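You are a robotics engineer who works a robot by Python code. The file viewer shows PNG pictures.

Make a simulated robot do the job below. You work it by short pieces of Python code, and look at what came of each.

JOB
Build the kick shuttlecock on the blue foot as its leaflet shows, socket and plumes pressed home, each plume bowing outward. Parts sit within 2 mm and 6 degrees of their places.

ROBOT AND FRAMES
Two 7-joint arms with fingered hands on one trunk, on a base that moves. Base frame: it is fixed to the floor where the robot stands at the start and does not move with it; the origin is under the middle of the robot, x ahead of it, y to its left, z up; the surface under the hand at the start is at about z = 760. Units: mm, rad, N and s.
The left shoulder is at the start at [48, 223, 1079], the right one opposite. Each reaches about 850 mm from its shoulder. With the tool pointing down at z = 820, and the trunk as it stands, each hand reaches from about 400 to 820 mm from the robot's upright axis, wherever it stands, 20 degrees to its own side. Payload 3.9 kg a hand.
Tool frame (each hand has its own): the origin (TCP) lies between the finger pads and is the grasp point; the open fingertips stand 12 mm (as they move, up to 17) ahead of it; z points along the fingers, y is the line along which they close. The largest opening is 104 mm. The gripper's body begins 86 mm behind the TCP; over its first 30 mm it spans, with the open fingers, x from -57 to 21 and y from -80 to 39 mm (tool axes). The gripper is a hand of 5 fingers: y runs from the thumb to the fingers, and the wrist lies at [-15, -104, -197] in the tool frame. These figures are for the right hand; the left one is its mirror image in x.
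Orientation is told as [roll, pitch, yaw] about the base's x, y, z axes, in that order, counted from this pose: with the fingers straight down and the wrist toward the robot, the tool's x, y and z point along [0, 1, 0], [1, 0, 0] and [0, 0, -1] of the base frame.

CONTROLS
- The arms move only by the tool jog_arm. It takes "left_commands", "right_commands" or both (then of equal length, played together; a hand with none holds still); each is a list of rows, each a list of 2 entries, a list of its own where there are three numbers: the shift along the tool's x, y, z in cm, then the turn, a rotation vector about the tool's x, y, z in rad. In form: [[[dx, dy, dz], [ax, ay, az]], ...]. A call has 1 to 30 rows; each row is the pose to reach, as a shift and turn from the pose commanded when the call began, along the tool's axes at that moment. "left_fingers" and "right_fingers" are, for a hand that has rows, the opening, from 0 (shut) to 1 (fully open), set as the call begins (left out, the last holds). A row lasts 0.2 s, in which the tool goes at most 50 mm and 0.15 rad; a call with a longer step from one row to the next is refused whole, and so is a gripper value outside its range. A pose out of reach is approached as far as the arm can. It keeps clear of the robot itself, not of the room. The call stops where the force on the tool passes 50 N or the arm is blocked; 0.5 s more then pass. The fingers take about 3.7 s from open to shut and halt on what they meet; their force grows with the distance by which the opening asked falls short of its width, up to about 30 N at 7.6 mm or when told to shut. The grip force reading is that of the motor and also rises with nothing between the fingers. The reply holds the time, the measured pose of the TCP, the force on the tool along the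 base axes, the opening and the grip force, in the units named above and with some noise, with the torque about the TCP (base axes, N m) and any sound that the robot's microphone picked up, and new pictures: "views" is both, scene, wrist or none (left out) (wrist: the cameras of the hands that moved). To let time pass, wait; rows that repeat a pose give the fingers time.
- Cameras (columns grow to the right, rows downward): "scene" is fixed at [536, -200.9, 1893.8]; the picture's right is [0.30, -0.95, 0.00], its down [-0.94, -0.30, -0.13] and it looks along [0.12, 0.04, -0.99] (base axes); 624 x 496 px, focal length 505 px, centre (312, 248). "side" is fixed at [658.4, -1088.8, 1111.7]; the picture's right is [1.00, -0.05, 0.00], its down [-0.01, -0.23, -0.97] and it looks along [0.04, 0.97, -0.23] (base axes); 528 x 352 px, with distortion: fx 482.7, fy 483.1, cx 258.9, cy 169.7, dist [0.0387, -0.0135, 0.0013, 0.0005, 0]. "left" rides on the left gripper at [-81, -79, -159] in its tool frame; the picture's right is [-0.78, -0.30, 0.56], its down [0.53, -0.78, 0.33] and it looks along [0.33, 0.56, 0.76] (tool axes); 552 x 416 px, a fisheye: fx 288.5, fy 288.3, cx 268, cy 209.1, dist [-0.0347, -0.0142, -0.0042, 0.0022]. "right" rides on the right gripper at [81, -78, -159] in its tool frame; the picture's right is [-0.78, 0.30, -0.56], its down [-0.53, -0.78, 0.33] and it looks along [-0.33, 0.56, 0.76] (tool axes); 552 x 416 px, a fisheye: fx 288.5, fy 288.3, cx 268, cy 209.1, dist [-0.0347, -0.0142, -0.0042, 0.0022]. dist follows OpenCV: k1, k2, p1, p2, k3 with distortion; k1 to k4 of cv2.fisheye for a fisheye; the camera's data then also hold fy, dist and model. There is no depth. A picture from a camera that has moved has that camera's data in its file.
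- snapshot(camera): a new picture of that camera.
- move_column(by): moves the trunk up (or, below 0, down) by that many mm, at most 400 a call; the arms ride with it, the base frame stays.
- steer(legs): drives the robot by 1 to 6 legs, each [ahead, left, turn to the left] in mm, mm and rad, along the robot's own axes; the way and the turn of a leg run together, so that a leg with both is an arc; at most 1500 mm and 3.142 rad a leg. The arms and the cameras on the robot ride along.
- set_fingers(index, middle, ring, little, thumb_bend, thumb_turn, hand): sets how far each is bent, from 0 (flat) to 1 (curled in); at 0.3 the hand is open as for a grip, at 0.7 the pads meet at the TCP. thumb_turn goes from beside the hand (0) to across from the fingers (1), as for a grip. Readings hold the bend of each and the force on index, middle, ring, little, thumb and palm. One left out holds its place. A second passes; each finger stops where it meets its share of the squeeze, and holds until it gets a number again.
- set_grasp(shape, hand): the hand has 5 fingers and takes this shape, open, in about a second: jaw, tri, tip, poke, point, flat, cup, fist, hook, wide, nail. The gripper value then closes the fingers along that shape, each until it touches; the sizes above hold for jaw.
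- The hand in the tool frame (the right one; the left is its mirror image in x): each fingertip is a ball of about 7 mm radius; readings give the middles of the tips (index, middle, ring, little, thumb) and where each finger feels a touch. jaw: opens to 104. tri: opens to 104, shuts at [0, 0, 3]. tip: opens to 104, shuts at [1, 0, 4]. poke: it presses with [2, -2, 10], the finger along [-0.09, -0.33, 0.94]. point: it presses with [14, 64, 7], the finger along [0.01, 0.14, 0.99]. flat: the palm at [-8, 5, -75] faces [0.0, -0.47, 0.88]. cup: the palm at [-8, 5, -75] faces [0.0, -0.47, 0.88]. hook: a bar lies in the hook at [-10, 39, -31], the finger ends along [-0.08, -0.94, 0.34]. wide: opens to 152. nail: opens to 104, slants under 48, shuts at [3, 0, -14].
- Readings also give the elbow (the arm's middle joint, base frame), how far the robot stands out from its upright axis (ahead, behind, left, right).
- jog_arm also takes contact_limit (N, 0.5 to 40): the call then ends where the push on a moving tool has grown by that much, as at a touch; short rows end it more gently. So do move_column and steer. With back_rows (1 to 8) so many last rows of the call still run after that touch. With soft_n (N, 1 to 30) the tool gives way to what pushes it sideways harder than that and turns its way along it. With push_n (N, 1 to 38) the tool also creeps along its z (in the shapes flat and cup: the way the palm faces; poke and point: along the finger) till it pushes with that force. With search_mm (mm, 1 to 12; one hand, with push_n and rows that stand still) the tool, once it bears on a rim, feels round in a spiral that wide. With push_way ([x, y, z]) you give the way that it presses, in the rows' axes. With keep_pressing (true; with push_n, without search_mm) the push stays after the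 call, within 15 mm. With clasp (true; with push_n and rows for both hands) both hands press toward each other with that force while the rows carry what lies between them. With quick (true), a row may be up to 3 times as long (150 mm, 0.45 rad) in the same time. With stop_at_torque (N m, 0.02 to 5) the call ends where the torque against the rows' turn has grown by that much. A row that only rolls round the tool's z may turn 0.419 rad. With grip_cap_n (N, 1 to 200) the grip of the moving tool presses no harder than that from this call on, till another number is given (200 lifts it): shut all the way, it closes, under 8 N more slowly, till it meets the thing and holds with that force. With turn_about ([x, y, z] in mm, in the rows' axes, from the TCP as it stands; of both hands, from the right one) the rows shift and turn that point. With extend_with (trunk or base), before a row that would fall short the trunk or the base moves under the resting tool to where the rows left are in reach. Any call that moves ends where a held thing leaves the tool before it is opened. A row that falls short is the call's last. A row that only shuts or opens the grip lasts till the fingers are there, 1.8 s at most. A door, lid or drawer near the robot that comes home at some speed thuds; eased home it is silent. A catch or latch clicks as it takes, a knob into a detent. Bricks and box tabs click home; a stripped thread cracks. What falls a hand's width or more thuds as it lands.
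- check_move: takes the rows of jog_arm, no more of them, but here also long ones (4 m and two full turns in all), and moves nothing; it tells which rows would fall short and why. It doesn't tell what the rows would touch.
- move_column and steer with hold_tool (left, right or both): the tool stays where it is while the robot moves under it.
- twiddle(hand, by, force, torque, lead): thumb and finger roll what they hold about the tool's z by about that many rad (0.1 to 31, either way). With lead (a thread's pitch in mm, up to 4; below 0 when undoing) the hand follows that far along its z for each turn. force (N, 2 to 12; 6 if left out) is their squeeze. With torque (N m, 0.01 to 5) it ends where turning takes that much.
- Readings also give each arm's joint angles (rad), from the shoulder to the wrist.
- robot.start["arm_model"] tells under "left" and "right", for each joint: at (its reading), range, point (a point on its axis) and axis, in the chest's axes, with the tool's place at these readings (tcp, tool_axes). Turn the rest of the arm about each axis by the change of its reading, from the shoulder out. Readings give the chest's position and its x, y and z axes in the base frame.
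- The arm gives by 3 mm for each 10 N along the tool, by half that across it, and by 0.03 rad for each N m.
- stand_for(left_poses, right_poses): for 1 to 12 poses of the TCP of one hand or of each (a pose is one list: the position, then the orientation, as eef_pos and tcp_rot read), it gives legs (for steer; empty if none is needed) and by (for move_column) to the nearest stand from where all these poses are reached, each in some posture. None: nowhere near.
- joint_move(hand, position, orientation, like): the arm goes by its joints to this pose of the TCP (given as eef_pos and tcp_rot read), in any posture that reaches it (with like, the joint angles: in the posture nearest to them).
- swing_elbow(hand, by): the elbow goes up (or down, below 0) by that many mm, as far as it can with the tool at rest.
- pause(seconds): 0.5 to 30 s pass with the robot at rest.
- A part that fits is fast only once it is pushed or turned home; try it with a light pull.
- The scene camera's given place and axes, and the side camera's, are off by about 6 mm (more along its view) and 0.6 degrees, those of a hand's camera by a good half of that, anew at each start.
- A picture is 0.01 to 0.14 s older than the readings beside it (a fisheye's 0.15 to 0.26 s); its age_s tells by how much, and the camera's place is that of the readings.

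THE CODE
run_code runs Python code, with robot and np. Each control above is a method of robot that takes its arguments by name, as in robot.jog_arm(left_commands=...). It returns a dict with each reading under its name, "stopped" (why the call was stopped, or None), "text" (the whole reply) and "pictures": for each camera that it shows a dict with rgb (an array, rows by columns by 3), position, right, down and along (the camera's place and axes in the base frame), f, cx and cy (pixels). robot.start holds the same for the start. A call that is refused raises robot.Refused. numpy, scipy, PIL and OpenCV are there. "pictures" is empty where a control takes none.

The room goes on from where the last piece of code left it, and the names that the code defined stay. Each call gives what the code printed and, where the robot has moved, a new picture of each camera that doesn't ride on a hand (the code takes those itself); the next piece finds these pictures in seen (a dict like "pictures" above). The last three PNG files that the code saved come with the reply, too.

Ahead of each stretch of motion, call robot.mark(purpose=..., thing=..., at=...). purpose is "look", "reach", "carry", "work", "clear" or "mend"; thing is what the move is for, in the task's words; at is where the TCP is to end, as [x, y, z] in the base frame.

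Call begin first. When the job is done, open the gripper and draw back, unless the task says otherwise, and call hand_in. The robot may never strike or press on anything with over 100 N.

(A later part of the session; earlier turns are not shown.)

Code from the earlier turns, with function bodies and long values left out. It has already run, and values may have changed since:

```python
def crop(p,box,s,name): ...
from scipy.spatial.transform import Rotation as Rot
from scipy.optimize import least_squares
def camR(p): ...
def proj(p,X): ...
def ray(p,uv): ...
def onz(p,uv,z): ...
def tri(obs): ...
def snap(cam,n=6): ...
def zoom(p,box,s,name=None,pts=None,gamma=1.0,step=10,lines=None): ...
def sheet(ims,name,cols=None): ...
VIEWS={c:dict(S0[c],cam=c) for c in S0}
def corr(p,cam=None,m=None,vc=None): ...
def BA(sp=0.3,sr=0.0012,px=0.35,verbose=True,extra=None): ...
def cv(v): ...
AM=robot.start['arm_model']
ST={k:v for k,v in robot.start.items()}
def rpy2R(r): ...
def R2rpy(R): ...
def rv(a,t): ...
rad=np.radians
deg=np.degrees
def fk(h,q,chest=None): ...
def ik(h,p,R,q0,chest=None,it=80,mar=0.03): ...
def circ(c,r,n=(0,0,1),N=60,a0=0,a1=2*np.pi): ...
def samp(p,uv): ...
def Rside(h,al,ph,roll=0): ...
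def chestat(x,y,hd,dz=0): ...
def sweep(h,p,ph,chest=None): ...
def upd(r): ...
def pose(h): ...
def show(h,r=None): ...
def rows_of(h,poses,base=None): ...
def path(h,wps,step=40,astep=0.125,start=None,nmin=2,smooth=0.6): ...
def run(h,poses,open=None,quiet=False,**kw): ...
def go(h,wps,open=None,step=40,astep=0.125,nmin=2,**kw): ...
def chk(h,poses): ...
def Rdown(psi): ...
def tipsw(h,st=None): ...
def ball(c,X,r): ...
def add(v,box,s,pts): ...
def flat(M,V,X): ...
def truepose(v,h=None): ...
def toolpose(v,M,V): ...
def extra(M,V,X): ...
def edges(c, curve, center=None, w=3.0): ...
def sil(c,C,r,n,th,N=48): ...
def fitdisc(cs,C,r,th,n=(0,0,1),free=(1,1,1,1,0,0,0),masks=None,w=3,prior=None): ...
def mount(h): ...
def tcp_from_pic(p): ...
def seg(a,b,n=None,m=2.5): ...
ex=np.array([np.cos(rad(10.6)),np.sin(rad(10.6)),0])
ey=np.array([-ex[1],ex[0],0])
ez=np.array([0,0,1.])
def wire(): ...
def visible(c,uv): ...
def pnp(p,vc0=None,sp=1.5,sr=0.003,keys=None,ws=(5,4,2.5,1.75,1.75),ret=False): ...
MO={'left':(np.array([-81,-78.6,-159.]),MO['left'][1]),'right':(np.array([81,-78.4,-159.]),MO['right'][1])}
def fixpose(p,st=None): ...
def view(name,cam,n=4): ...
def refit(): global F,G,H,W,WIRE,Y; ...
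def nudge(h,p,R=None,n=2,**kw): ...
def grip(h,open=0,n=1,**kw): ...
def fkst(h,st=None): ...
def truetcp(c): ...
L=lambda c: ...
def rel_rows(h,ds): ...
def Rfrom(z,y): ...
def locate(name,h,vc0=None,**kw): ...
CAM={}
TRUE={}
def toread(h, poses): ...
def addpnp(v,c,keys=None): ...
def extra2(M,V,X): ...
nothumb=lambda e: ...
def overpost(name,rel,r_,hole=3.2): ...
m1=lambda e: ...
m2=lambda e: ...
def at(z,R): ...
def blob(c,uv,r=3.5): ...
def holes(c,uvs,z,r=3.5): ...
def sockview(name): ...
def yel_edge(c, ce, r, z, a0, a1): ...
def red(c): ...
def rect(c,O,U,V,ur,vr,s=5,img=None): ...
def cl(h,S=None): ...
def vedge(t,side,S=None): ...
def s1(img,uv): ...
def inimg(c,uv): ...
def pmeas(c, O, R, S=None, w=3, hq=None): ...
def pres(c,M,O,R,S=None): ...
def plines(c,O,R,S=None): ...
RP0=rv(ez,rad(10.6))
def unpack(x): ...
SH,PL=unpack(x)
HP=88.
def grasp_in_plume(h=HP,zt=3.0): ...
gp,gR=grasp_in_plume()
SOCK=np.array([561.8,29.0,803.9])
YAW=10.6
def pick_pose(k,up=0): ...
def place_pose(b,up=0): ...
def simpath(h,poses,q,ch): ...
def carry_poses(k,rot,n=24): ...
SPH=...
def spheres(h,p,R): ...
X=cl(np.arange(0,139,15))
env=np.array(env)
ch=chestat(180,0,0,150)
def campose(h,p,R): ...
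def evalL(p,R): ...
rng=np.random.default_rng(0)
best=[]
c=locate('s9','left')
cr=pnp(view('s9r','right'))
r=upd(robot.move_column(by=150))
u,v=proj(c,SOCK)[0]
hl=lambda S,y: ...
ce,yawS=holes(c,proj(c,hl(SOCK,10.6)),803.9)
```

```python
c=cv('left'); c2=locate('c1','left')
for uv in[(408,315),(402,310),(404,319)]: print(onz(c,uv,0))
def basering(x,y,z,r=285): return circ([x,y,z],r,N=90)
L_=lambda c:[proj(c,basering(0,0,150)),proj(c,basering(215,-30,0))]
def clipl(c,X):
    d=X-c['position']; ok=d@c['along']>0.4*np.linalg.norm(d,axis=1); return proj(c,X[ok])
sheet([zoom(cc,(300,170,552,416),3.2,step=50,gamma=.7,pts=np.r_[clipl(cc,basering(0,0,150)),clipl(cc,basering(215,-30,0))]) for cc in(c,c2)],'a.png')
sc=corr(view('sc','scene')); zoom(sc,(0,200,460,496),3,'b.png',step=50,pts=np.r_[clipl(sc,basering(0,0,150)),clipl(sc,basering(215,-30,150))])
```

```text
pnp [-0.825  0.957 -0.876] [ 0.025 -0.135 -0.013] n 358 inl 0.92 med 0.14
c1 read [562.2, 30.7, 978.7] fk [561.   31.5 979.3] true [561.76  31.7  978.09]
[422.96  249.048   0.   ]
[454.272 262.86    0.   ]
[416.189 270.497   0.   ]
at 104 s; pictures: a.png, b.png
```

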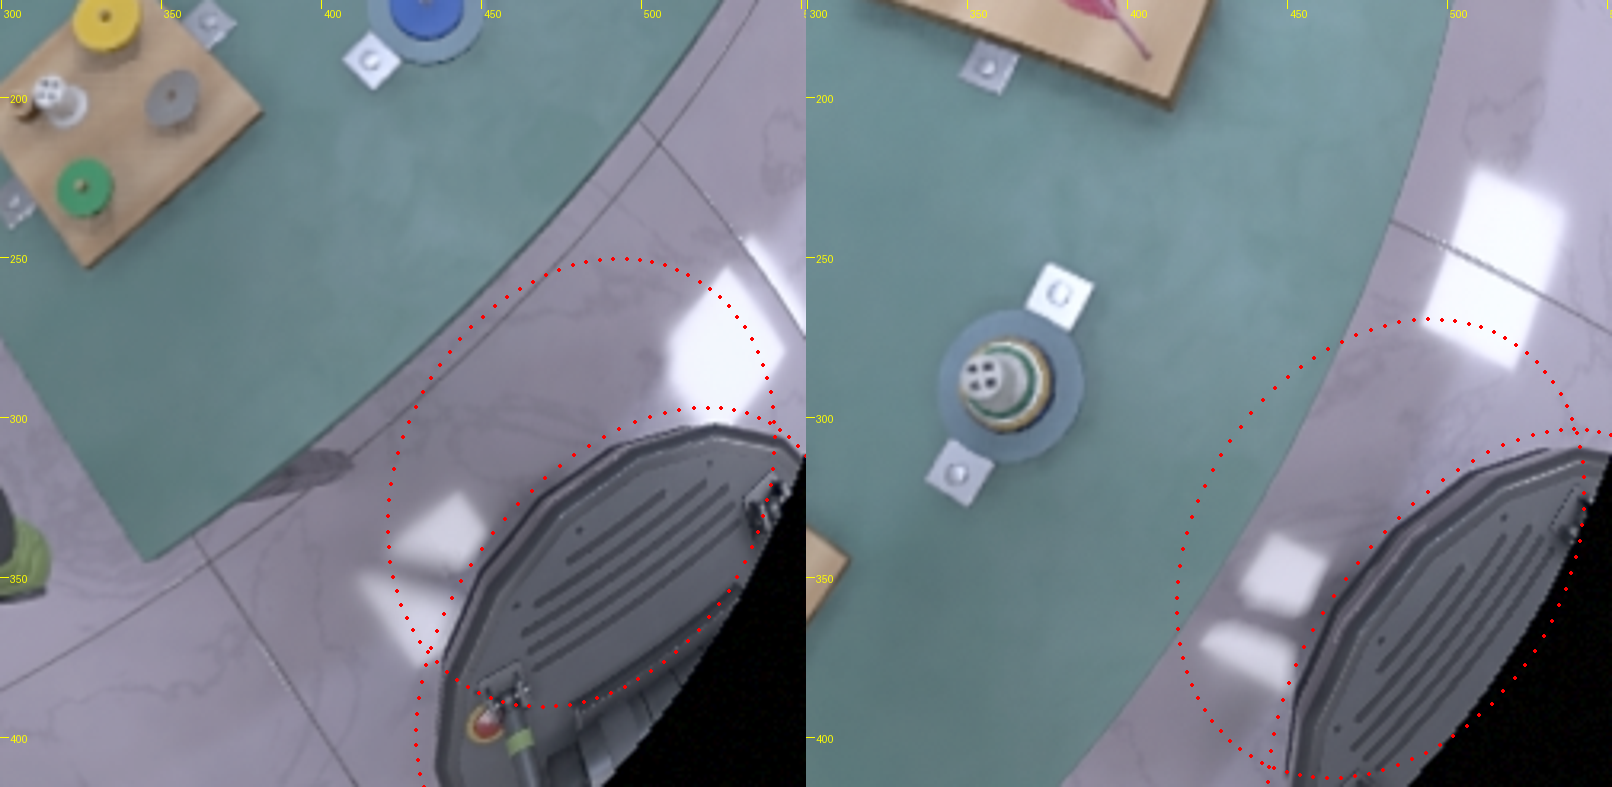

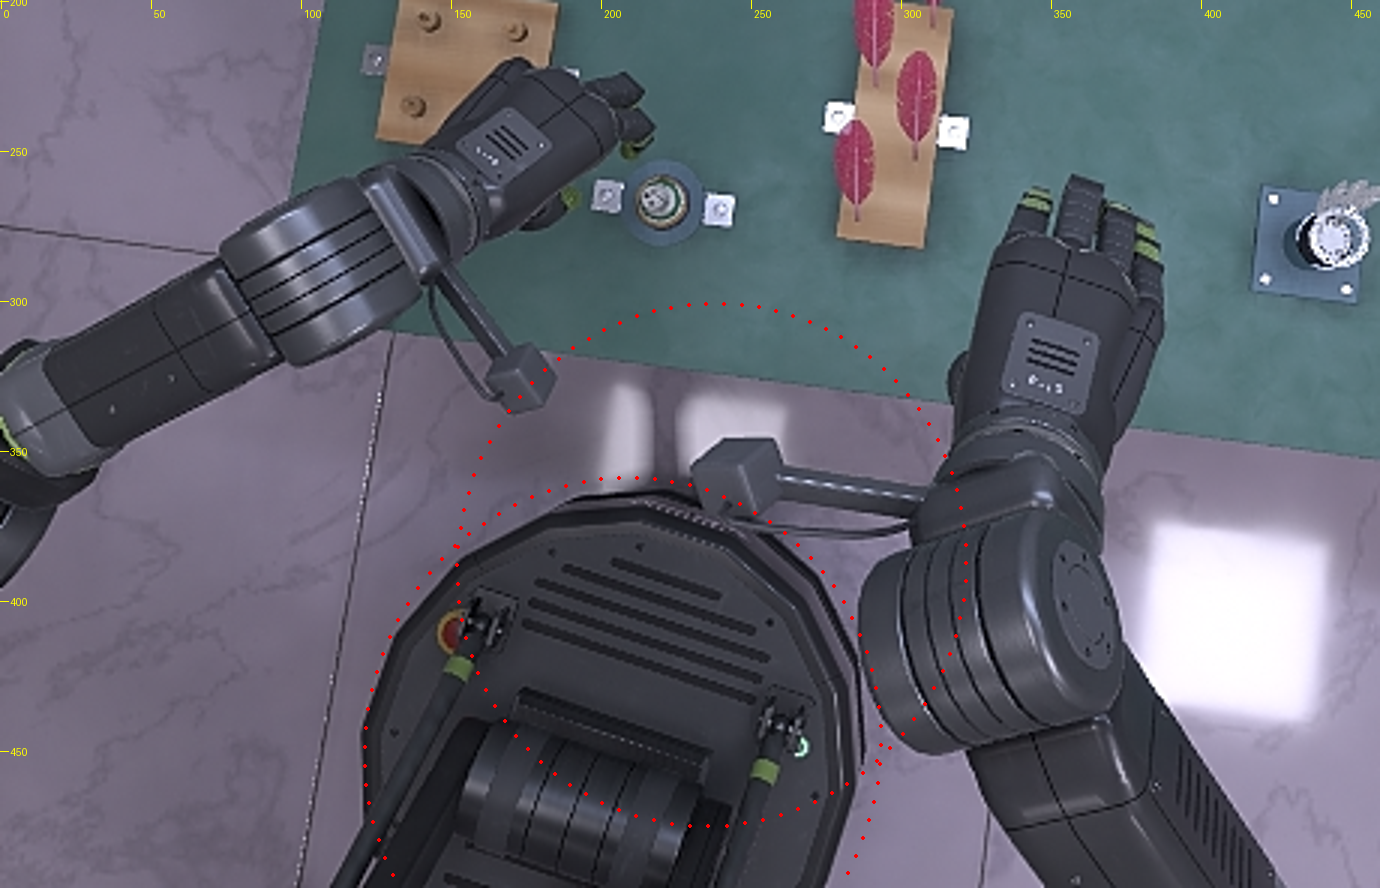

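```python
SOCK=ce.copy(); YAW=yawS
pp,pR=pick_pose('P2')
robot.mark(purpose='reach',thing='first plume',at=list(map(float,pp)))
r=upd(robot.steer(legs=[[205,-30,0]])); show('left',r); show('right'); print(ST['chest position'],ST['robot x, y, heading'])
LP=(np.array([640,168,842.]),rpy2R(rad([-6,-54,-4])))
def resample(h,wps,n,start=None):
    for k in np.linspace(1,0.05,200):
        ps=path(h,wps,step=40*k,astep=.125*k,start=start)
        if len(ps)>=n: return ps[:n-1]+[ps[-1]]
pl=resample('left',[(LP[0]+[20,-10,60],rpy2R(rad([-5,-42,-8]))),LP],14); pr=resample('right',[(pp-120*pR[:,2]+[0,-10,10],pR),(pp-75*pR[:,2],pR)],14)
print(robot.check_move(left_commands=rows_of('left',pl),right_commands=rows_of('right',pr))['text'])
c=locate('d1','left'); c=locate('d1r','right')
```

```text
stopped: None | t 106.8 {}
left pos [765.3, 3.4, 981.4] rot [  0.1  -0.4 -22.9] F [0.1, -0.1, 0.1] T [-0.01, -0.02, -0.02] w 32.5 gf 0.1 ff [0.0, 0.0, 0.1, 0.0, 0.1, 0.0]
  idx [-9.0, 23.6, 3.8] thumb [0.3, -23.8, 2.8] q [0.948, 0.255, -0.808, 1.543, 0.583, -1.431, 0.426] elbow [482.8, 261.4, 1058.0]
right pos [751.0, -257.8, 1164.8] rot [0.2 0.2 0.2] F [-0.1, 0.2, 0.6] T [-0.02, -0.02, 0.02] w 103.7 gf 0.1 ff [0.1, 0.1, 0.1, 0.0, 0.0, 0.0]
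  idx [5.9, 58.1, 3.1] thumb [0.6, -59.5, 2.2] q [1.539, 0.801, -1.11, 1.695, -2.03, 1.564, -2.356] elbow [458.1, -473.1, 1233.9]
[178.1, -29.5, 1234.7] [202.3, -34.2, 0.002]
every row is in reach
left fingertips at the last pose, as now bent (base frame): [[655.0, 158.0, 858.0], [658.0, 176.0, 856.0], [596.0, 202.0, 866.0], [591.0, 214.0, 868.0], [628.0, 169.0, 820.0]]
right fingertips at the last pose, as now bent (base frame): [[759.0, -114.0, 912.0], [762.0, -131.0, 911.0], [767.0, -147.0, 915.0], [776.0, -161.0, 933.0], [656.0, -140.0, 962.0]]
pnp [ 0.69   1.351 -1.466] [ 0.011  0.039 -0.129] n 271 inl 0.94 med 0.13
d1 read [765.3, 3.4, 981.4] fk [763.9   5.3 980.2] true [765.98   4.55 979.87]
pnp [-0.095 -0.048 -1.901] [-0.106  0.037 -0.003] n 246 inl 0.92 med 0.12
d1r read [751.0, -257.8, 1164.8] fk [ 749.3 -257.3 1163.9] true [ 750.8  -258.15 1163.  ]
at 107 s; pictures: scene, side
```

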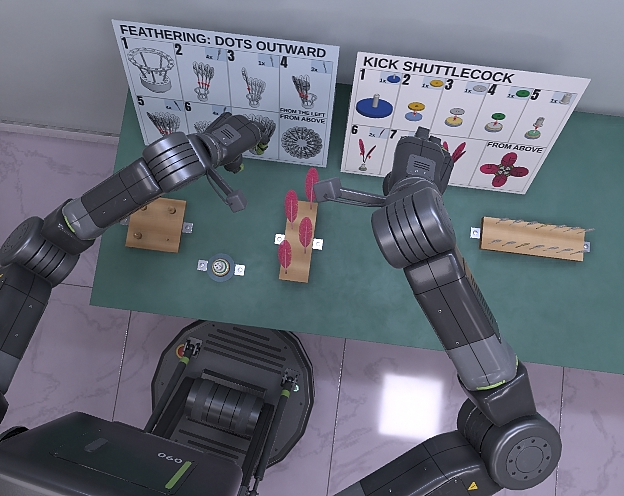

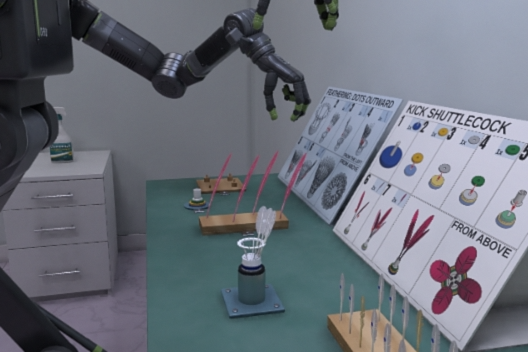

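```python
r=upd(robot.set_grasp(shape='tri',hand='right'))
r=upd(robot.jog_arm(left_commands=rows_of('left',pl+[pl[-1]]*2),right_commands=rows_of('right',pr+[pr[-1]]*2),right_fingers=26/104)); show('left',r); show('right')
cl_=locate('a1l','left'); c=locate('a1','right')
allp=lambda c:sum([plines(c,*PL[k]) for k in PL],[])
zoom(cl_,(0,0,552,416),2.5,'a.png',step=50,pts=np.r_[cl_['inl'],proj(cl_,hl(SOCK,YAW))])
T=np.array(ST['right_fingertips'])@TRUE['right'][1].T+TRUE['right'][0]
zoom(c,(0,0,552,416),2.5,'b.png',step=50,pts=c['inl'],lines=allp(c)+[ball(c,T[0],6.5),ball(c,T[1],6.5),ball(c,T[4],7.8)])
```

```text
stopped: None | t 111.8 {'left_mean force': [0.06, -0.25, -0.01], 'right_mean force': [-0.02, -0.02, 0.05], "left joints allow a turn about the tool's z of": [4.887, -0.349], "right joints allow a turn about the tool's z of": [1.745, -0.524]}
left pos [638.1, 169.2, 840.5] rot [ -6.1 -53.7  -4. ] F [0.1, -0.5, -0.3] T [-0.01, 0.04, 0.0] w 32.5 gf 0.1 ff [0.0, 0.0, 0.0, 0.0, 0.0, 0.0]
  idx [-9.0, 23.6, 3.8] thumb [0.3, -23.8, 2.8] q [-0.333, 0.106, -0.009, 1.813, -0.73, 0.169, 0.888] elbow [122.8, 229.8, 922.6]
right pos [707.2, -130.3, 940.2] rot [ 0.2 24.6 10.8] F [-0.5, 0.9, -0.1] T [-0.01, 0.01, -0.02] w 25.2 gf 0.1 ff [0.1, 0.0, 0.0, 0.0, 0.1, 0.0]
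  idx [8.8, 20.5, 4.5] thumb [-0.2, -20.8, 3.4] q [1.272, 0.464, -1.332, 1.449, -2.004, 1.475, -2.379] elbow [503.7, -380.8, 1149.2]
pnp [1.934 0.472 1.014] [-0.011  0.108 -0.049] n 324 inl 0.82 med 0.19
a1l read [638.1, 169.2, 840.5] fk [637.8 169.  841.5] true [640.01 169.51 841.16]
pnp [-0.065  1.351 -0.78 ] [-0.163  0.049  0.036] n 374 inl 0.95 med 0.11
a1 read [707.2, -130.3, 940.2] fk [ 706.2 -130.1  940.2] true [ 707.03 -129.44  939.62]
at 112 s; pictures: scene, side, a.png, b.png
```

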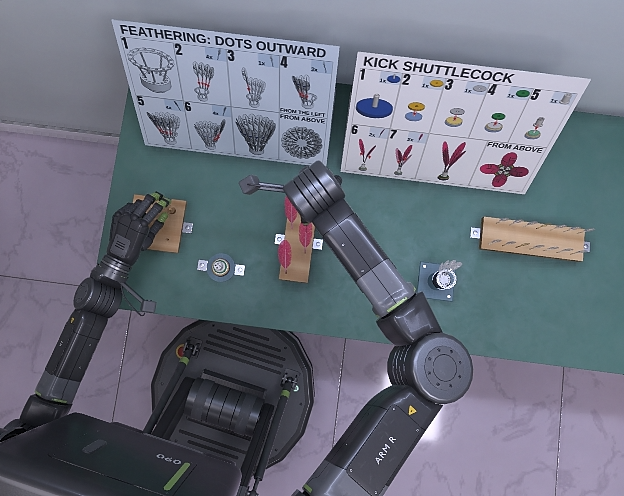

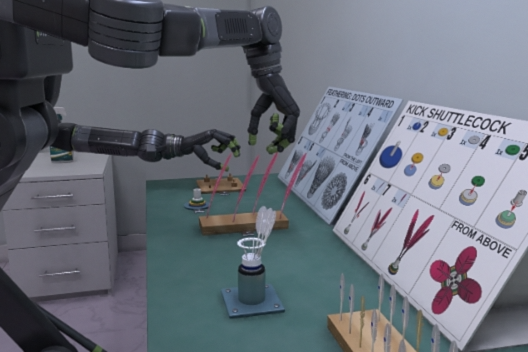

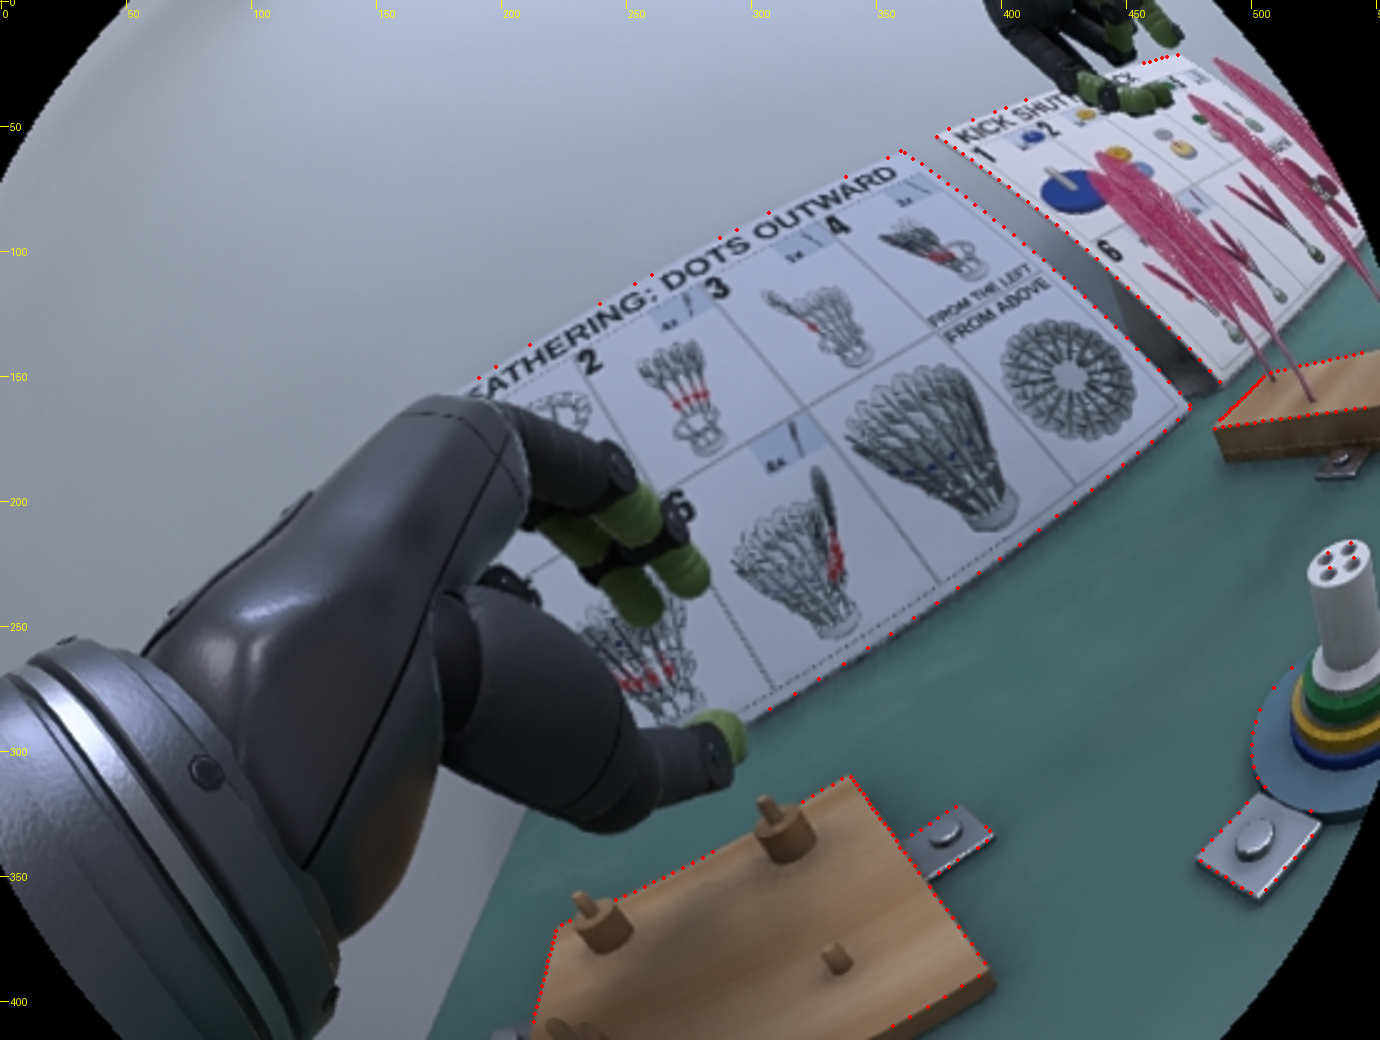

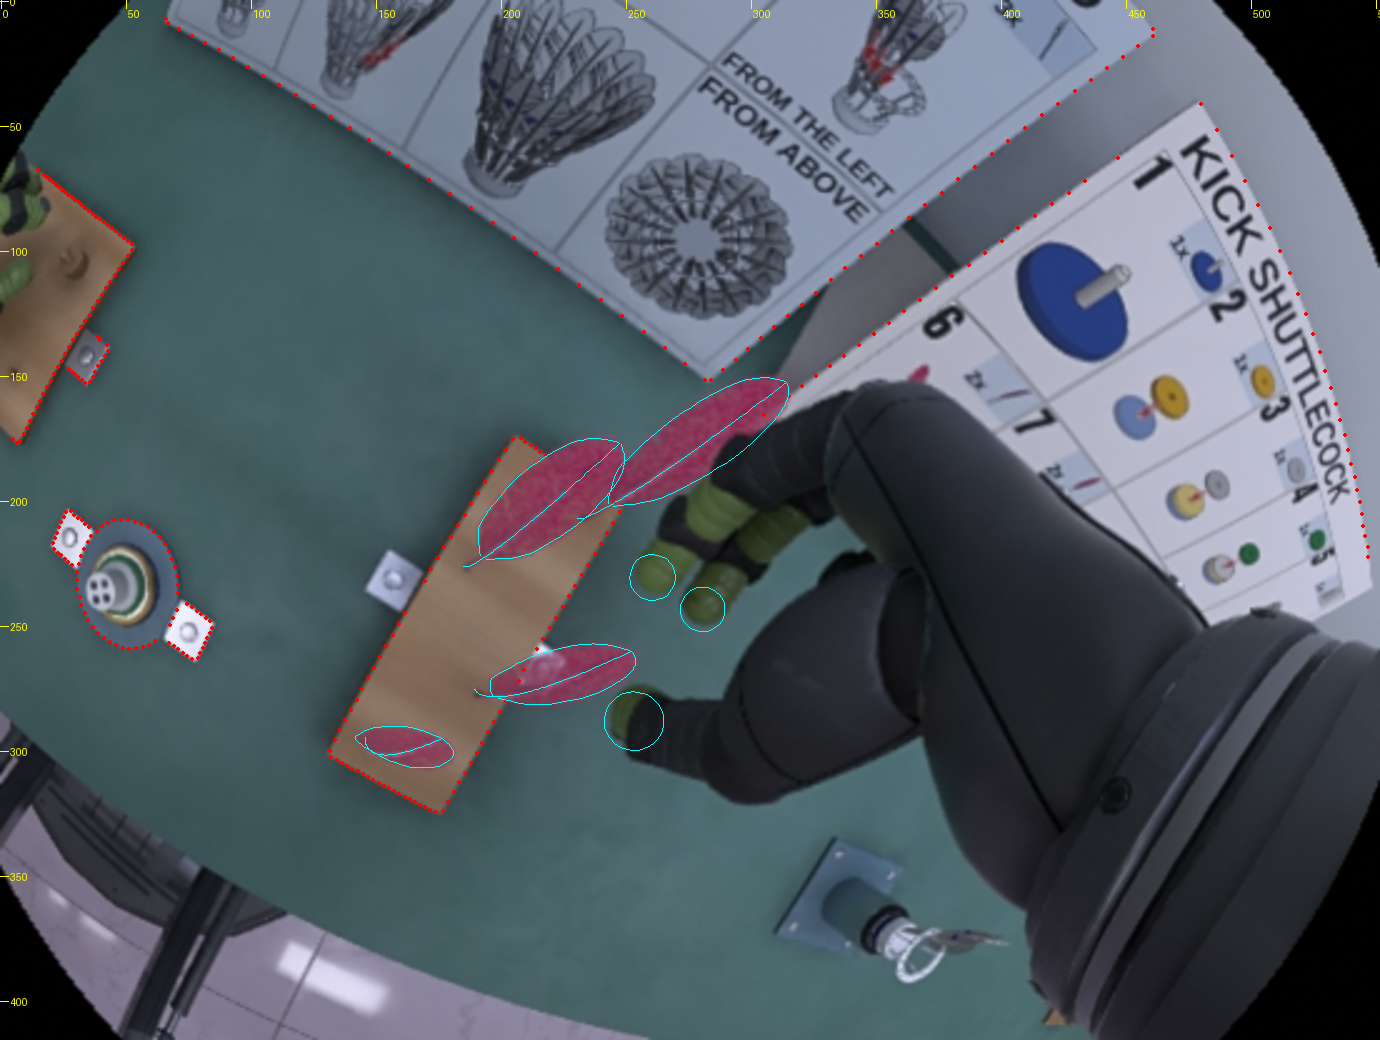

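```python
ps=path('right',[(pp,pR)],start=TRUE['right'],step=17)
r=run('right',toread('right',ps+[ps[-1]]*2),open=16)
c=locate('a2','right'); cl_=locate('a2l','left',CAM['a1l']['vc']); tp,tR=TRUE['right']; print('target in tool',tR.T@(pp-tp),deg(Rot.from_matrix(tR.T@pR).as_rotvec()))
T=np.array(ST['right_fingertips'])@tR.T+tp; s=corr(view('a2s','side'))
B=lambda c:[ball(c,T[0],6.5),ball(c,T[1],6.5),ball(c,T[4],7.8)]
def around(c,X,k,size=620,**kw):
    u,v=proj(c,X)[0]; return zoom(c,(u-k,v-k,u+k,v+k),size/2/k,**kw)
sheet([around(cc,pp,k,lines=plines(cc,*PL['P2'])+B(cc),gamma=.7) for cc,k in((c,60),(cl_,40),(s,35))],'a.png')
```

```text
stopped: None | t 113.7 {'left_mean force': [0.15, 0.08, 0.28], 'right_mean force': [0.36, -0.15, -0.1], "right joints allow a turn about the tool's z of": [1.92, -0.524]}
right pos [680.2, -136.3, 869.9] rot [ 0.1 24.6 10.8] F [0.4, 0.5, 0.8] T [0.0, 0.01, -0.03] w 17.0 gf 0.1 ff [0.0, 0.0, 0.1, 0.0, 0.0, 0.1]
  idx [9.2, 15.9, 4.3] thumb [0.3, -15.4, 3.3] q [1.136, 0.508, -1.37, 1.511, -2.108, 1.374, -2.332] elbow [482.8, -391.2, 1116.3]
pnp [-0.662 -0.024  1.172] [-0.051  0.087 -0.019] n 299 inl 0.9 med 0.12
a2 read [680.2, -136.3, 869.9] fk [ 678.3 -137.5  870. ] true [ 679.24 -136.49  871.11]
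pnp [ 0.175  1.333 -0.568] [ 0.004  0.106 -0.045] n 319 inl 0.83 med 0.19
a2l read [639.7, 168.4, 842.1] fk [638.1 168.3 842.5] true [639.85 169.59 841.19]
target in tool [1.131 0.191 0.22 ] [-0.149  0.021  0.088]
at 114 s; pictures: scene, side, a.png
```

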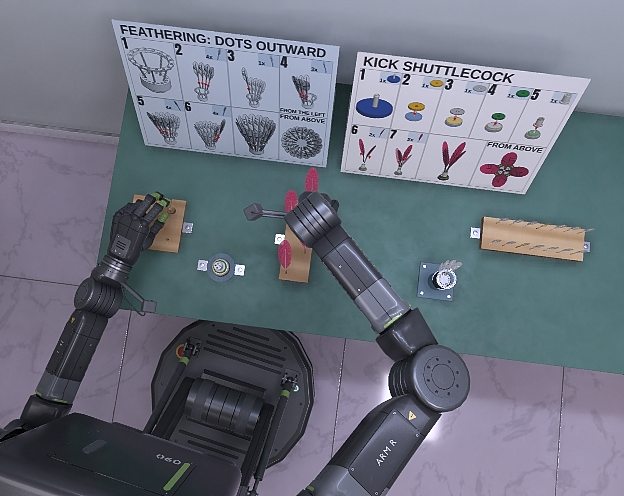

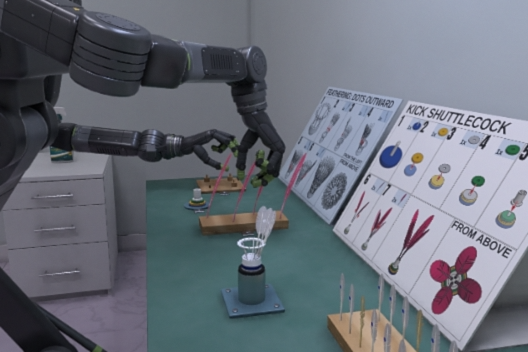

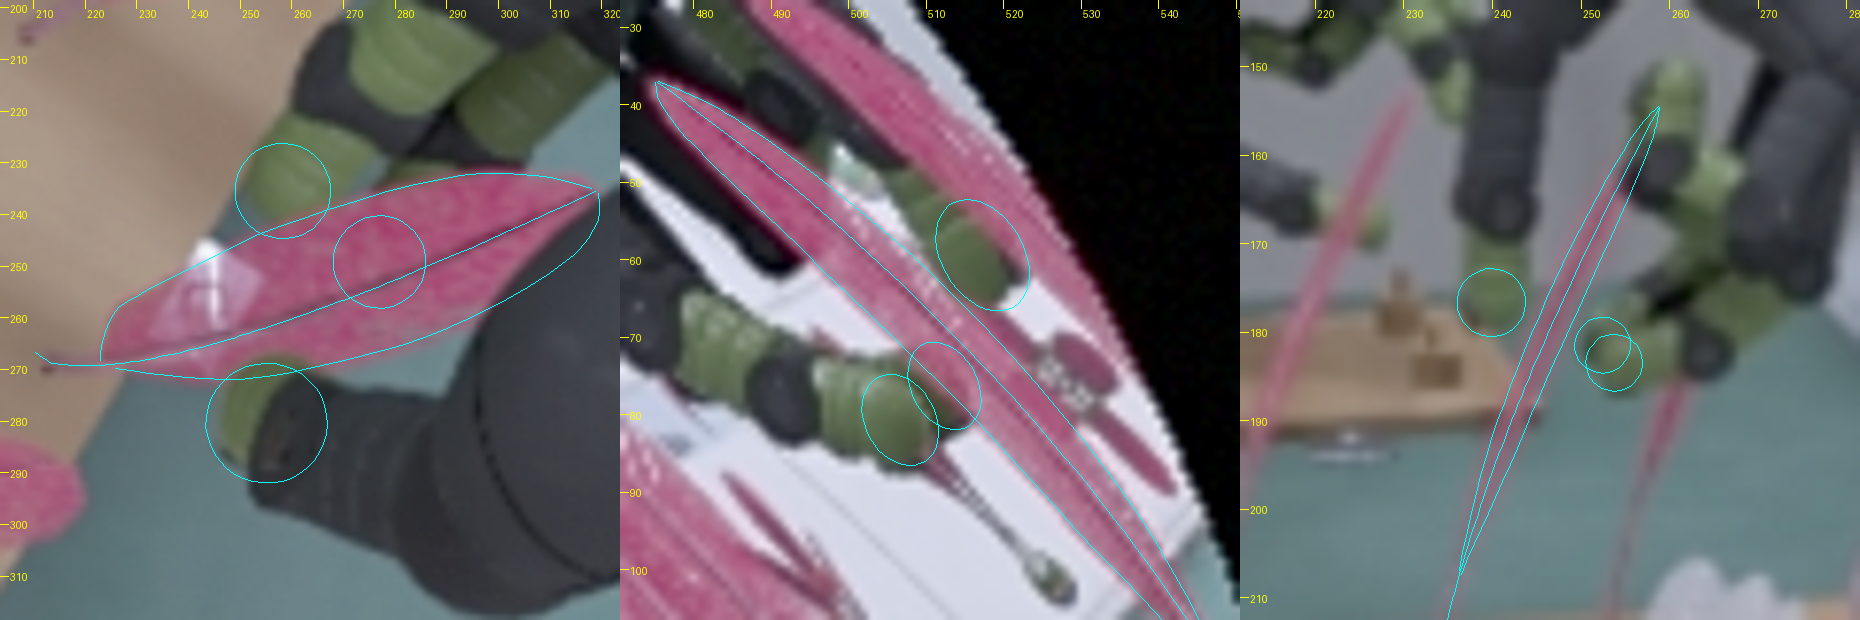

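```python
def fitplume(cs,O,R,ws=(6,4,2.5,2),hq=None,sp=5,sr=0.15,quiet=False,piv=88.):
    x=np.zeros(6); pv=cl(piv)[0]; c0=O+R@pv
    def un(x): Rn=Rot.from_rotvec(x[3:]).as_matrix()@R; return c0+x[:3]-Rn@pv,Rn
    for w in ws:
        MM=[pmeas(c,*un(x),w=w,hq=hq) for c in cs]; sc=max(.4,(w-1.5)/2.5)
        def f(x):
            d=np.concatenate([pres(c,M,*un(x)) for c,M in zip(cs,MM)]); return np.r_[np.sign(d)*sc*np.sqrt(np.log1p((d/sc)**2))/.5,x[:3]/sp,x[3:]/sr]
        sol=least_squares(f,x,x_scale=[1,1,1,.01,.01,.01]); x=sol.x
    On,Rn=un(x); sd=np.sqrt(np.diag(np.linalg.inv(sol.jac.T@sol.jac)))
    if not quiet: print('plume O',On.round(2),'yaw,pitch,roll',deg(Rot.from_matrix(Rn).as_euler('ZYX')).round(2),'sd',sd[:3].round(2),deg(sd[3:]).round(2),[(len(M),round(float(np.median(np.abs(pres(c,M,On,Rn)))),2) if M else None) for c,M in zip(cs,MM)])
    return On,Rn
def three(name,n=4):
    global LV
    c=locate(name,'right'); l=pnp(view(name+'l','left',n)); s=corr(view(name+'s','side',n)); CAM[name+'l']=l; CAM[name+'s']=s; return c,l,s
r=grip('right',0,grip_cap_n=8); print(ST['right_fingertips'])
c,l,s=three('a3'); O,R=fitplume([c,l,s],*PL['P2']); print(PL['P2'][0])
sheet([around(cc,pp,k,lines=plines(cc,O,R),gamma=.7) for cc,k in((c,60),(l,40),(s,42))],'a.png')
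```

```text
stopped: None | t 114.9 {'left_mean force': [0.12, 0.06, -0.13], 'right_mean force': [-0.03, 0.11, 0.14], 'right_touch': [[8.6, -0.5, 3.5], [-9.0, -0.1, 3.6], None, None, [0.8, -0.9, 2.8]], "right joints allow a turn about the tool's z of": [1.92, -0.524]}
right pos [680.3, -136.3, 870.1] rot [ 0.2 24.6 10.8] F [1.2, -0.7, -0.8] T [0.03, 0.0, 0.03] w 0.0 gf 8.0 ff [3.4, 2.9, 0.0, 0.0, 6.4, 0.0]
  idx [9.0, 3.1, 4.1] thumb [0.0, -7.1, 3.4] q [1.138, 0.508, -1.37, 1.511, -2.108, 1.375, -2.332] elbow [482.8, -391.2, 1116.3]
[[9.0, 3.1, 4.1], [-9.3, 5.6, 4.6], [-25.2, -6.9, -57.7], [-35.6, -8.1, -64.4], [0.0, -7.1, 3.4]]
pnp [-1.174  0.18   0.783] [-0.128  0.086  0.023] n 297 inl 0.92 med 0.13
a3 read [680.3, -136.3, 870.1] fk [ 679.  -137.7  870.8] true [ 678.89 -136.51  871.03]
pnp [ 0.651  0.398 -0.376] [-0.016  0.094 -0.044] n 318 inl 0.8 med 0.2
plume O [ 648.94 -141.05  780.84] yaw,pitch,roll [14.18  0.54  1.7 ] sd [0.21 0.18 0.5 ] [0.29 0.23 0.61] [(53, 0.16), (40, 0.32), (28, 0.15)]
[ 649.202 -140.981  780.1  ]
at 115 s; pictures: scene, side, a.png
```

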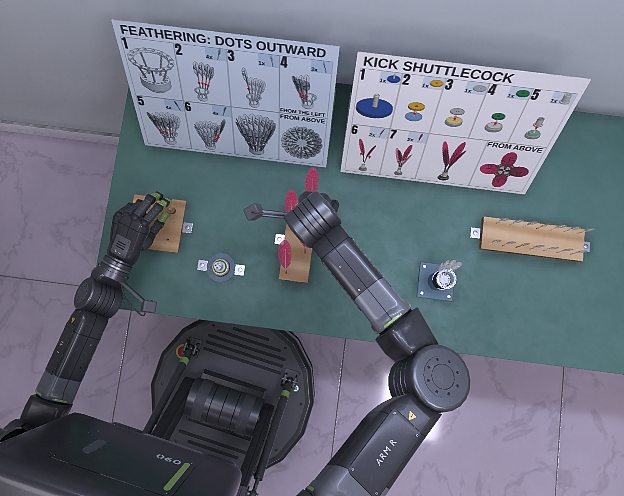

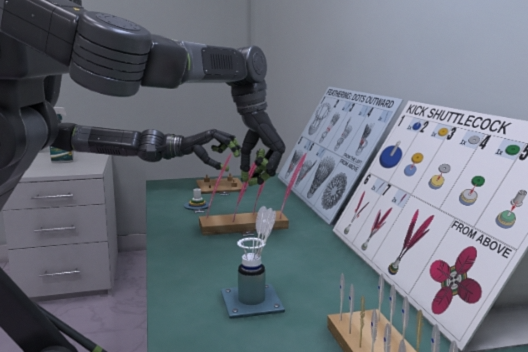

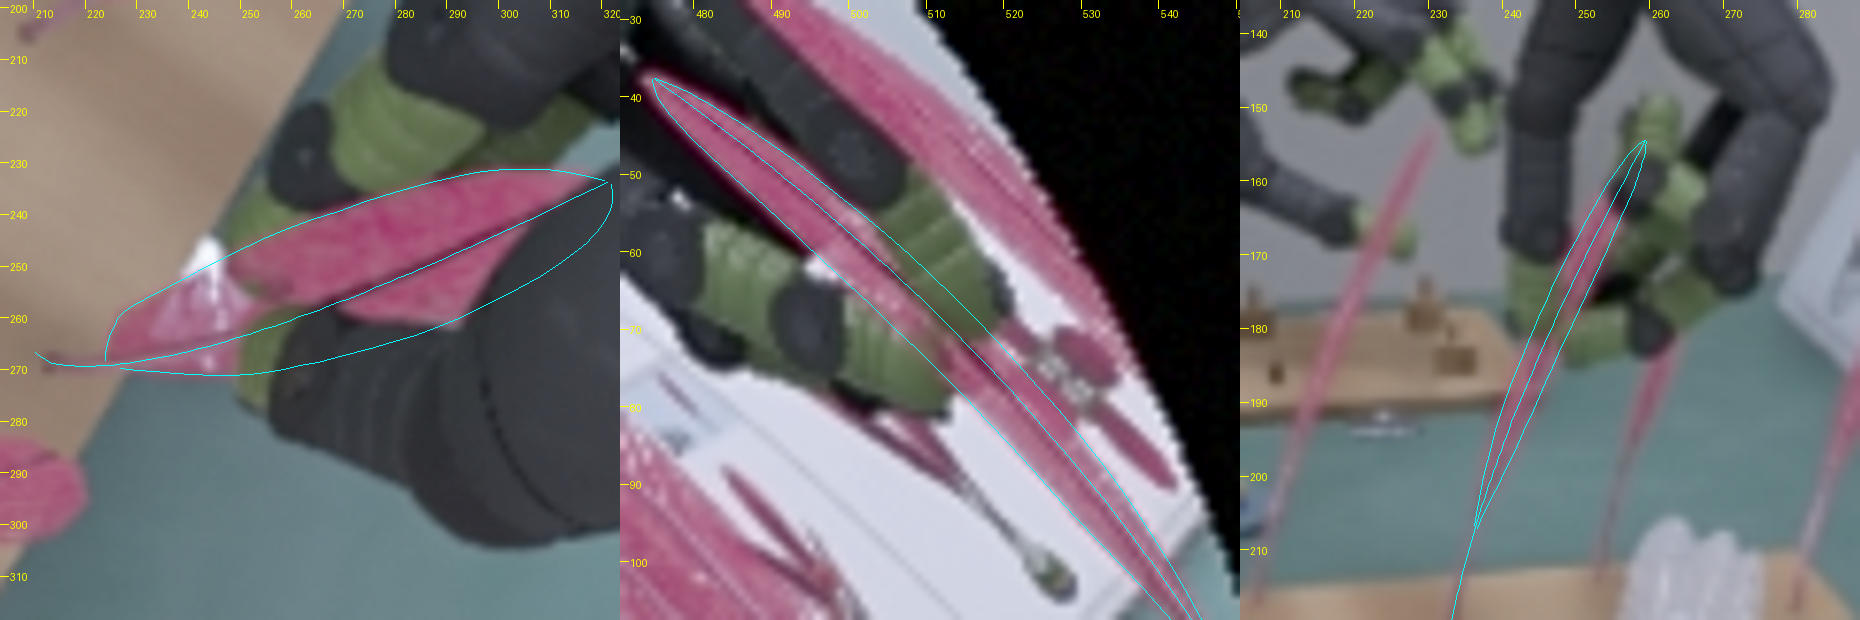

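```python
tp,tR=TRUE['right']; relP=(tR.T@(O-tp),tR.T@R)
def inhand(): tp,tR=TRUE['right']; return tp+tR@relP[0],tR@relP[1]
up=ez+0.07*ex
robot.mark(purpose='carry',thing='first plume',at=list(map(float,place_pose(YAW)[0])))
r=run('right',rel_rows('right',[up*z for z in(2,5,10,16,24,34,44,50,52,52,52)]))
c,l,s=three('a4'); O,R=fitplume([c,l,s],*inhand(),hq=np.arange(0,27,2.))
sheet([around(cc,O+R@cl(50)[0],k,lines=plines(cc,O,R),gamma=.7) for cc,k in((c,70),(l,60),(s,48))]+[around(cc,O,k,pts=proj(cc,cl([-15,-10,-5,0,5,10])@R.T+O),gamma=.8) for cc,k in((c,18),(l,25),(s,15))],'a.png',3)
```

```text
stopped: None | t 117.2 {'left_mean force': [-0.36, -0.47, 0.02], 'right_mean force': [0.29, -0.07, -0.23], 'right_touch': [[7.0, 0.3, 3.3], [-9.7, 1.0, 2.6], None, None, [-0.1, -1.8, 3.0]], "right joints allow a turn about the tool's z of": [1.92, -0.524]}
right pos [684.4, -134.9, 921.9] rot [ 0.2 24.6 10.8] F [-1.0, -0.7, 0.2] T [-0.01, -0.02, 0.0] w 0.0 gf 7.7 ff [4.0, 3.6, 0.1, 0.1, 7.6, 0.0]
  idx [8.8, 4.6, 3.9] thumb [0.0, -7.1, 3.4] q [1.22, 0.515, -1.335, 1.552, -2.039, 1.466, -2.327] elbow [495.4, -395.6, 1136.1]
pnp [-1.192  0.285  1.007] [-0.14   0.028  0.02 ] n 359 inl 0.93 med 0.11
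a4 read [684.4, -134.9, 921.9] fk [ 682.9 -135.6  922.8] true [ 683.15 -135.04  923.09]
pnp [ 0.539  0.331 -0.361] [-0.006  0.1   -0.043] n 323 inl 0.8 med 0.2
plume O [ 651.65 -143.05  834.03] yaw,pitch,roll [13.07  2.6  -0.71] sd [0.13 0.15 0.36] [0.25 0.18 0.58] [(58, 0.21), (36, 0.26), (33, 0.13)]
at 117 s; pictures: scene, side, a.png
```

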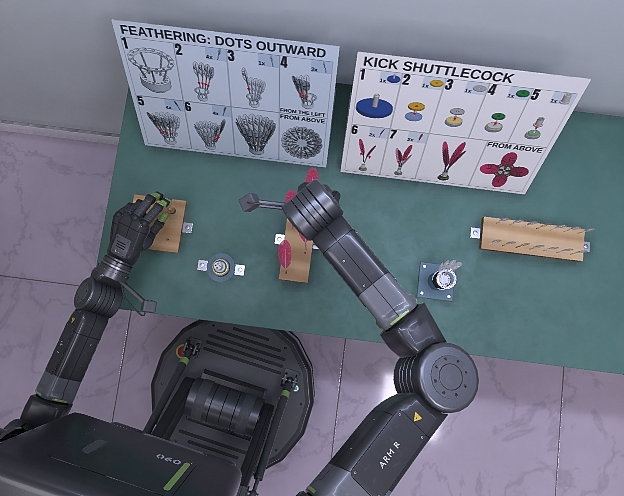

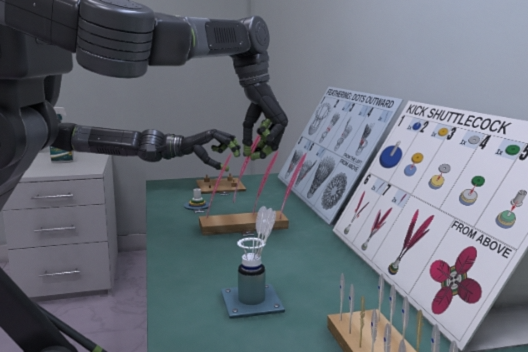

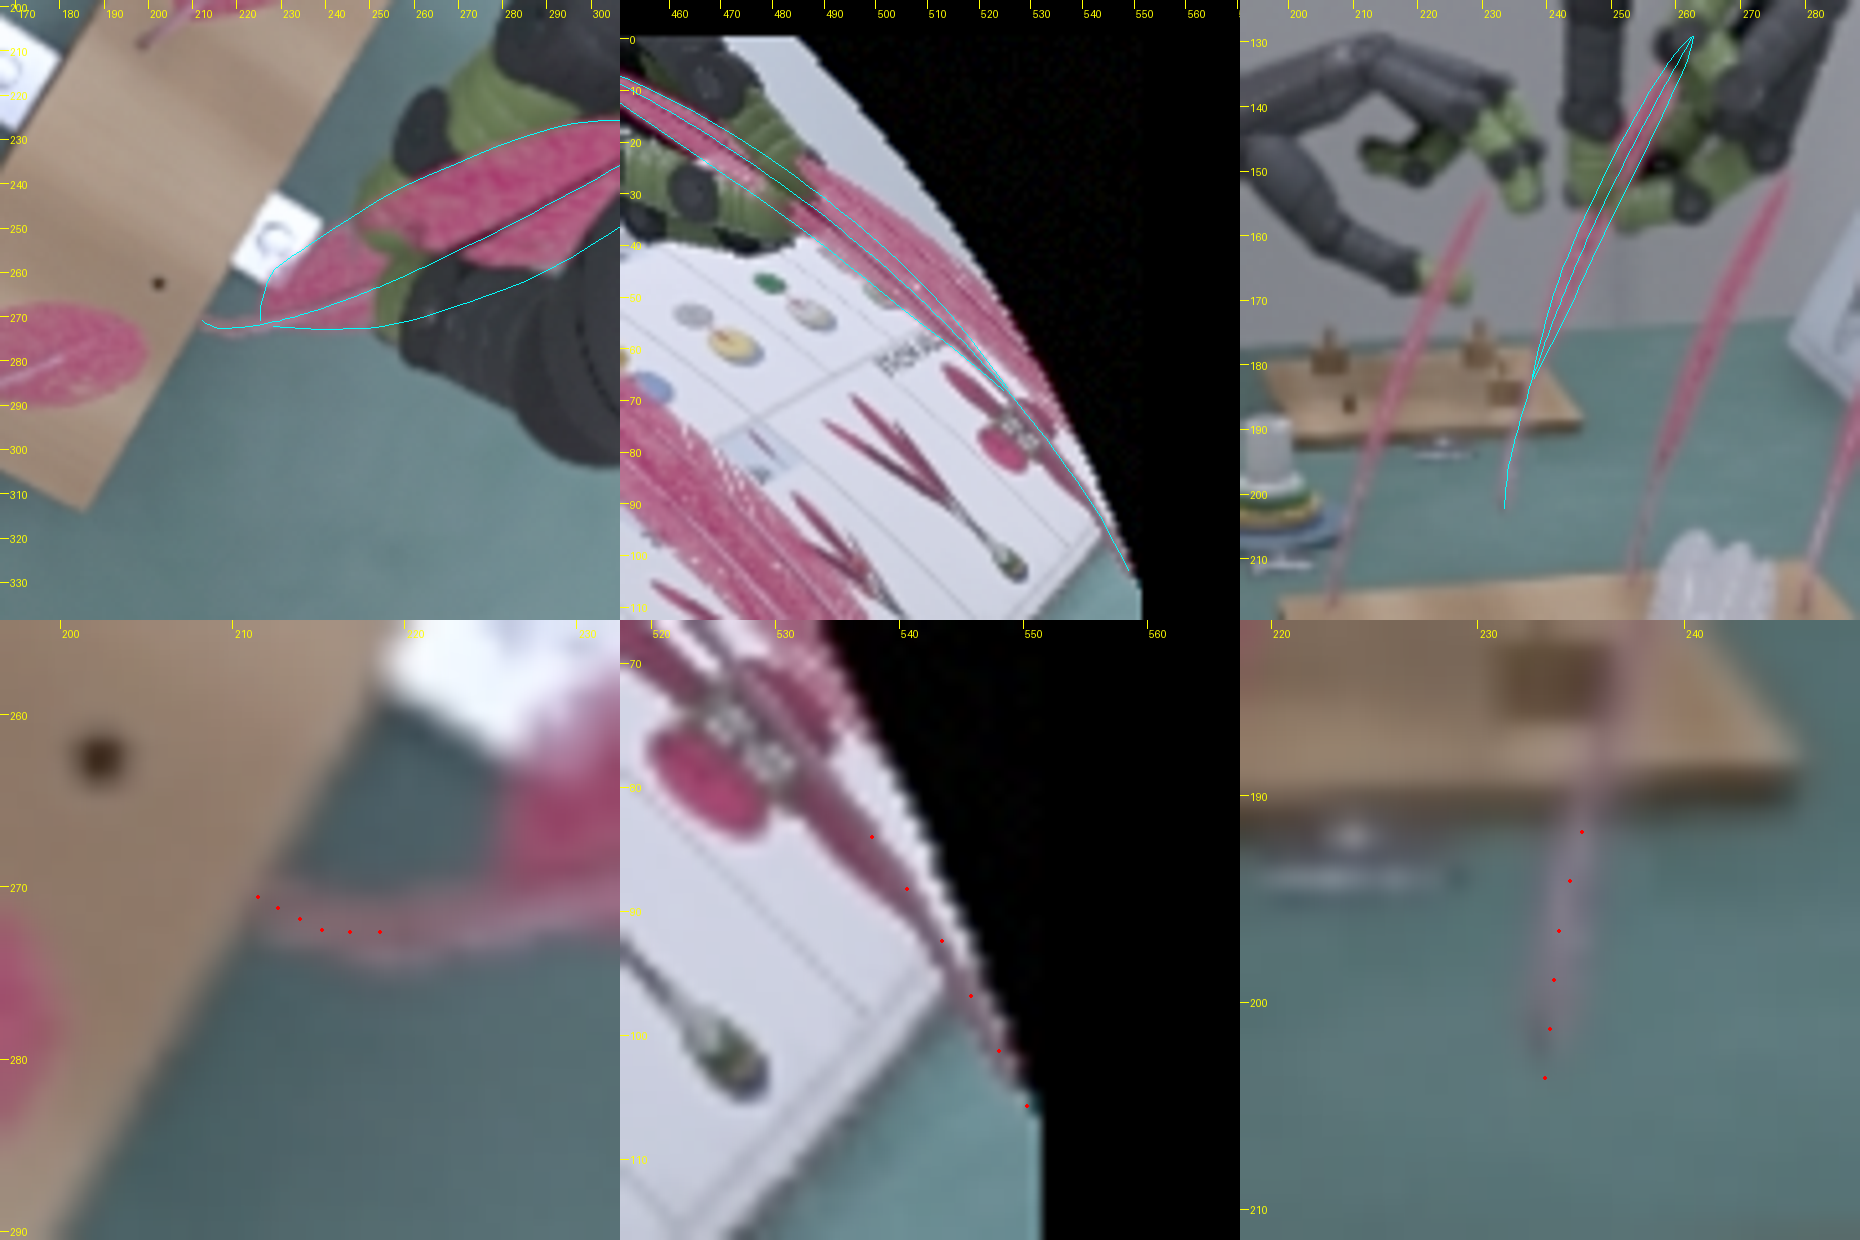

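```python
SH['stub']=13.
tp,tR=TRUE['right']; relP=(tR.T@(O-tp),tR.T@R); PL.pop('P2'); DONE={}
def ppts(O,R):
    t=np.linspace(0,1,16); return np.r_[cl(np.linspace(-13,138,32)),vedge(t,1),vedge(t,-1)]@R.T+O
def want(b,up,hole=None):
    # plume pose with the quill's end 'up' mm over the mouth of the hole at azimuth b
    R=rv(ez,rad(b))@rv([0,1,0],-np.arctan(SH['ss'])); hole=SOCK+rv(ez,rad(b))@[4.55,0,0] if hole is None else hole
    return hole+[0,0,up]-R@cl(-SH['stub'])[0],R
def hand_for(O,R): Rh=R@relP[1].T; return O-Rh@relP[0],Rh
from scipy.spatial.distance import cdist
def clear(ps,held=True,skip=()):
    ob=np.concatenate([ppts(*v) for k,v in {**PL,**DONE}.items() if k not in skip]); XL,rL=spheres('left',*pose('left')); out=[]
    for p,R in ps:
        X,r_=spheres('right',p,R); a=(cdist(X,ob).min(1)-r_).min(); b=cdist(ppts(p+R@relP[0],R@relP[1]),ob).min() if held else 99
        out.append((a,b,(cdist(X,XL)-r_[:,None]-rL).min()))
    print('clear hand/plume/left',np.array(out).round().astype(int).T.tolist())
tg=hand_for(*want(YAW,8))
ps=path('right',[(tp+15*ex+35*ez+5*ey,tR),(tp+8*ex+35*ez+85*ey,tR),(tg[0]+[6,-6,8],tg[1]),tg],start=TRUE['right'],step=24)
clear(ps)
r=run('right',toread('right',ps+[ps[-1]]*2))
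def look(name,box=None):
    global O,R,relP
    c,l,s=three(name); O,R=fitplume([c,l,s],*inhand(),hq=np.arange(-10,27,1.5),ws=(8,5,3,2))
    E=O+R@cl(-SH['stub'])[0]; print('end',E.round(2))
    sheet([around(cc,O+R@cl(45)[0],k,lines=plines(cc,O,R),gamma=.7,step=20) for cc,k in((c,70),(l,130),(s,48))]+[around(cc,(E+SOCK)/2,k,pts=proj(cc,np.r_[cl([-13,-8,-3,2,7,12])@R.T+O,hl(SOCK,YAW)]),gamma=.8) for cc,k in((c,18),(l,30),(s,15))],'a.png',3)
    return c,l,s
c,l,s=look('a5')
```

```text
clear hand/plume/left [[31, 40, 43, 39, 43, 53, 61, 69, 76, 76, 80, 83, 84], [31, 33, 29, 24, 25, 36, 48, 60, 75, 91, 108, 118, 120], [277, 284, 274, 253, 231, 210, 191, 174, 158, 143, 128, 119, 116]]
stopped: None | t 120.3 {'left_mean force': [0.63, 0.33, 0.25], 'right_mean force': [0.3, -0.09, 0.0], 'right_touch': [[8.7, -0.5, 4.6], [-9.3, -0.6, 2.7], None, None, [-0.2, -0.9, 3.4]], "right joints allow a turn about the tool's z of": [1.92, -1.047]}
right pos [589.6, 29.8, 917.1] rot [ 0.9 18.6  1.9] F [-0.3, -1.0, -0.5] T [-0.03, 0.0, -0.03] w 0.0 gf 8.2 ff [3.7, 3.1, 0.0, 0.0, 6.8, 0.0]
  idx [9.5, 4.0, 4.2] thumb [0.0, -7.1, 3.4] q [1.182, 0.178, -1.447, 1.733, -2.269, 1.628, -1.682] elbow [517.5, -290.8, 1112.1]
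pnp [-0.384  0.03   0.204] [-0.028  0.059  0.068] n 284 inl 0.9 med 0.16
a5 read [589.6, 29.8, 917.1] fk [588.6  29.2 916.9] true [589.13  29.78 917.31]
pnp [1.126 0.083 0.008] [0.011 0.114 0.047] n 316 inl 0.84 med 0.16
plume O [564.85  28.82 826.99] yaw,pitch,roll [ 6.56 -2.98  0.2 ] sd [0.14 0.17 0.41] [0.19 0.14 0.54] [(68, 0.19), (54, 0.36), (35, 0.25)]
end [564.74  28.85 813.97]
at 120 s; pictures: scene, side, a.png
```

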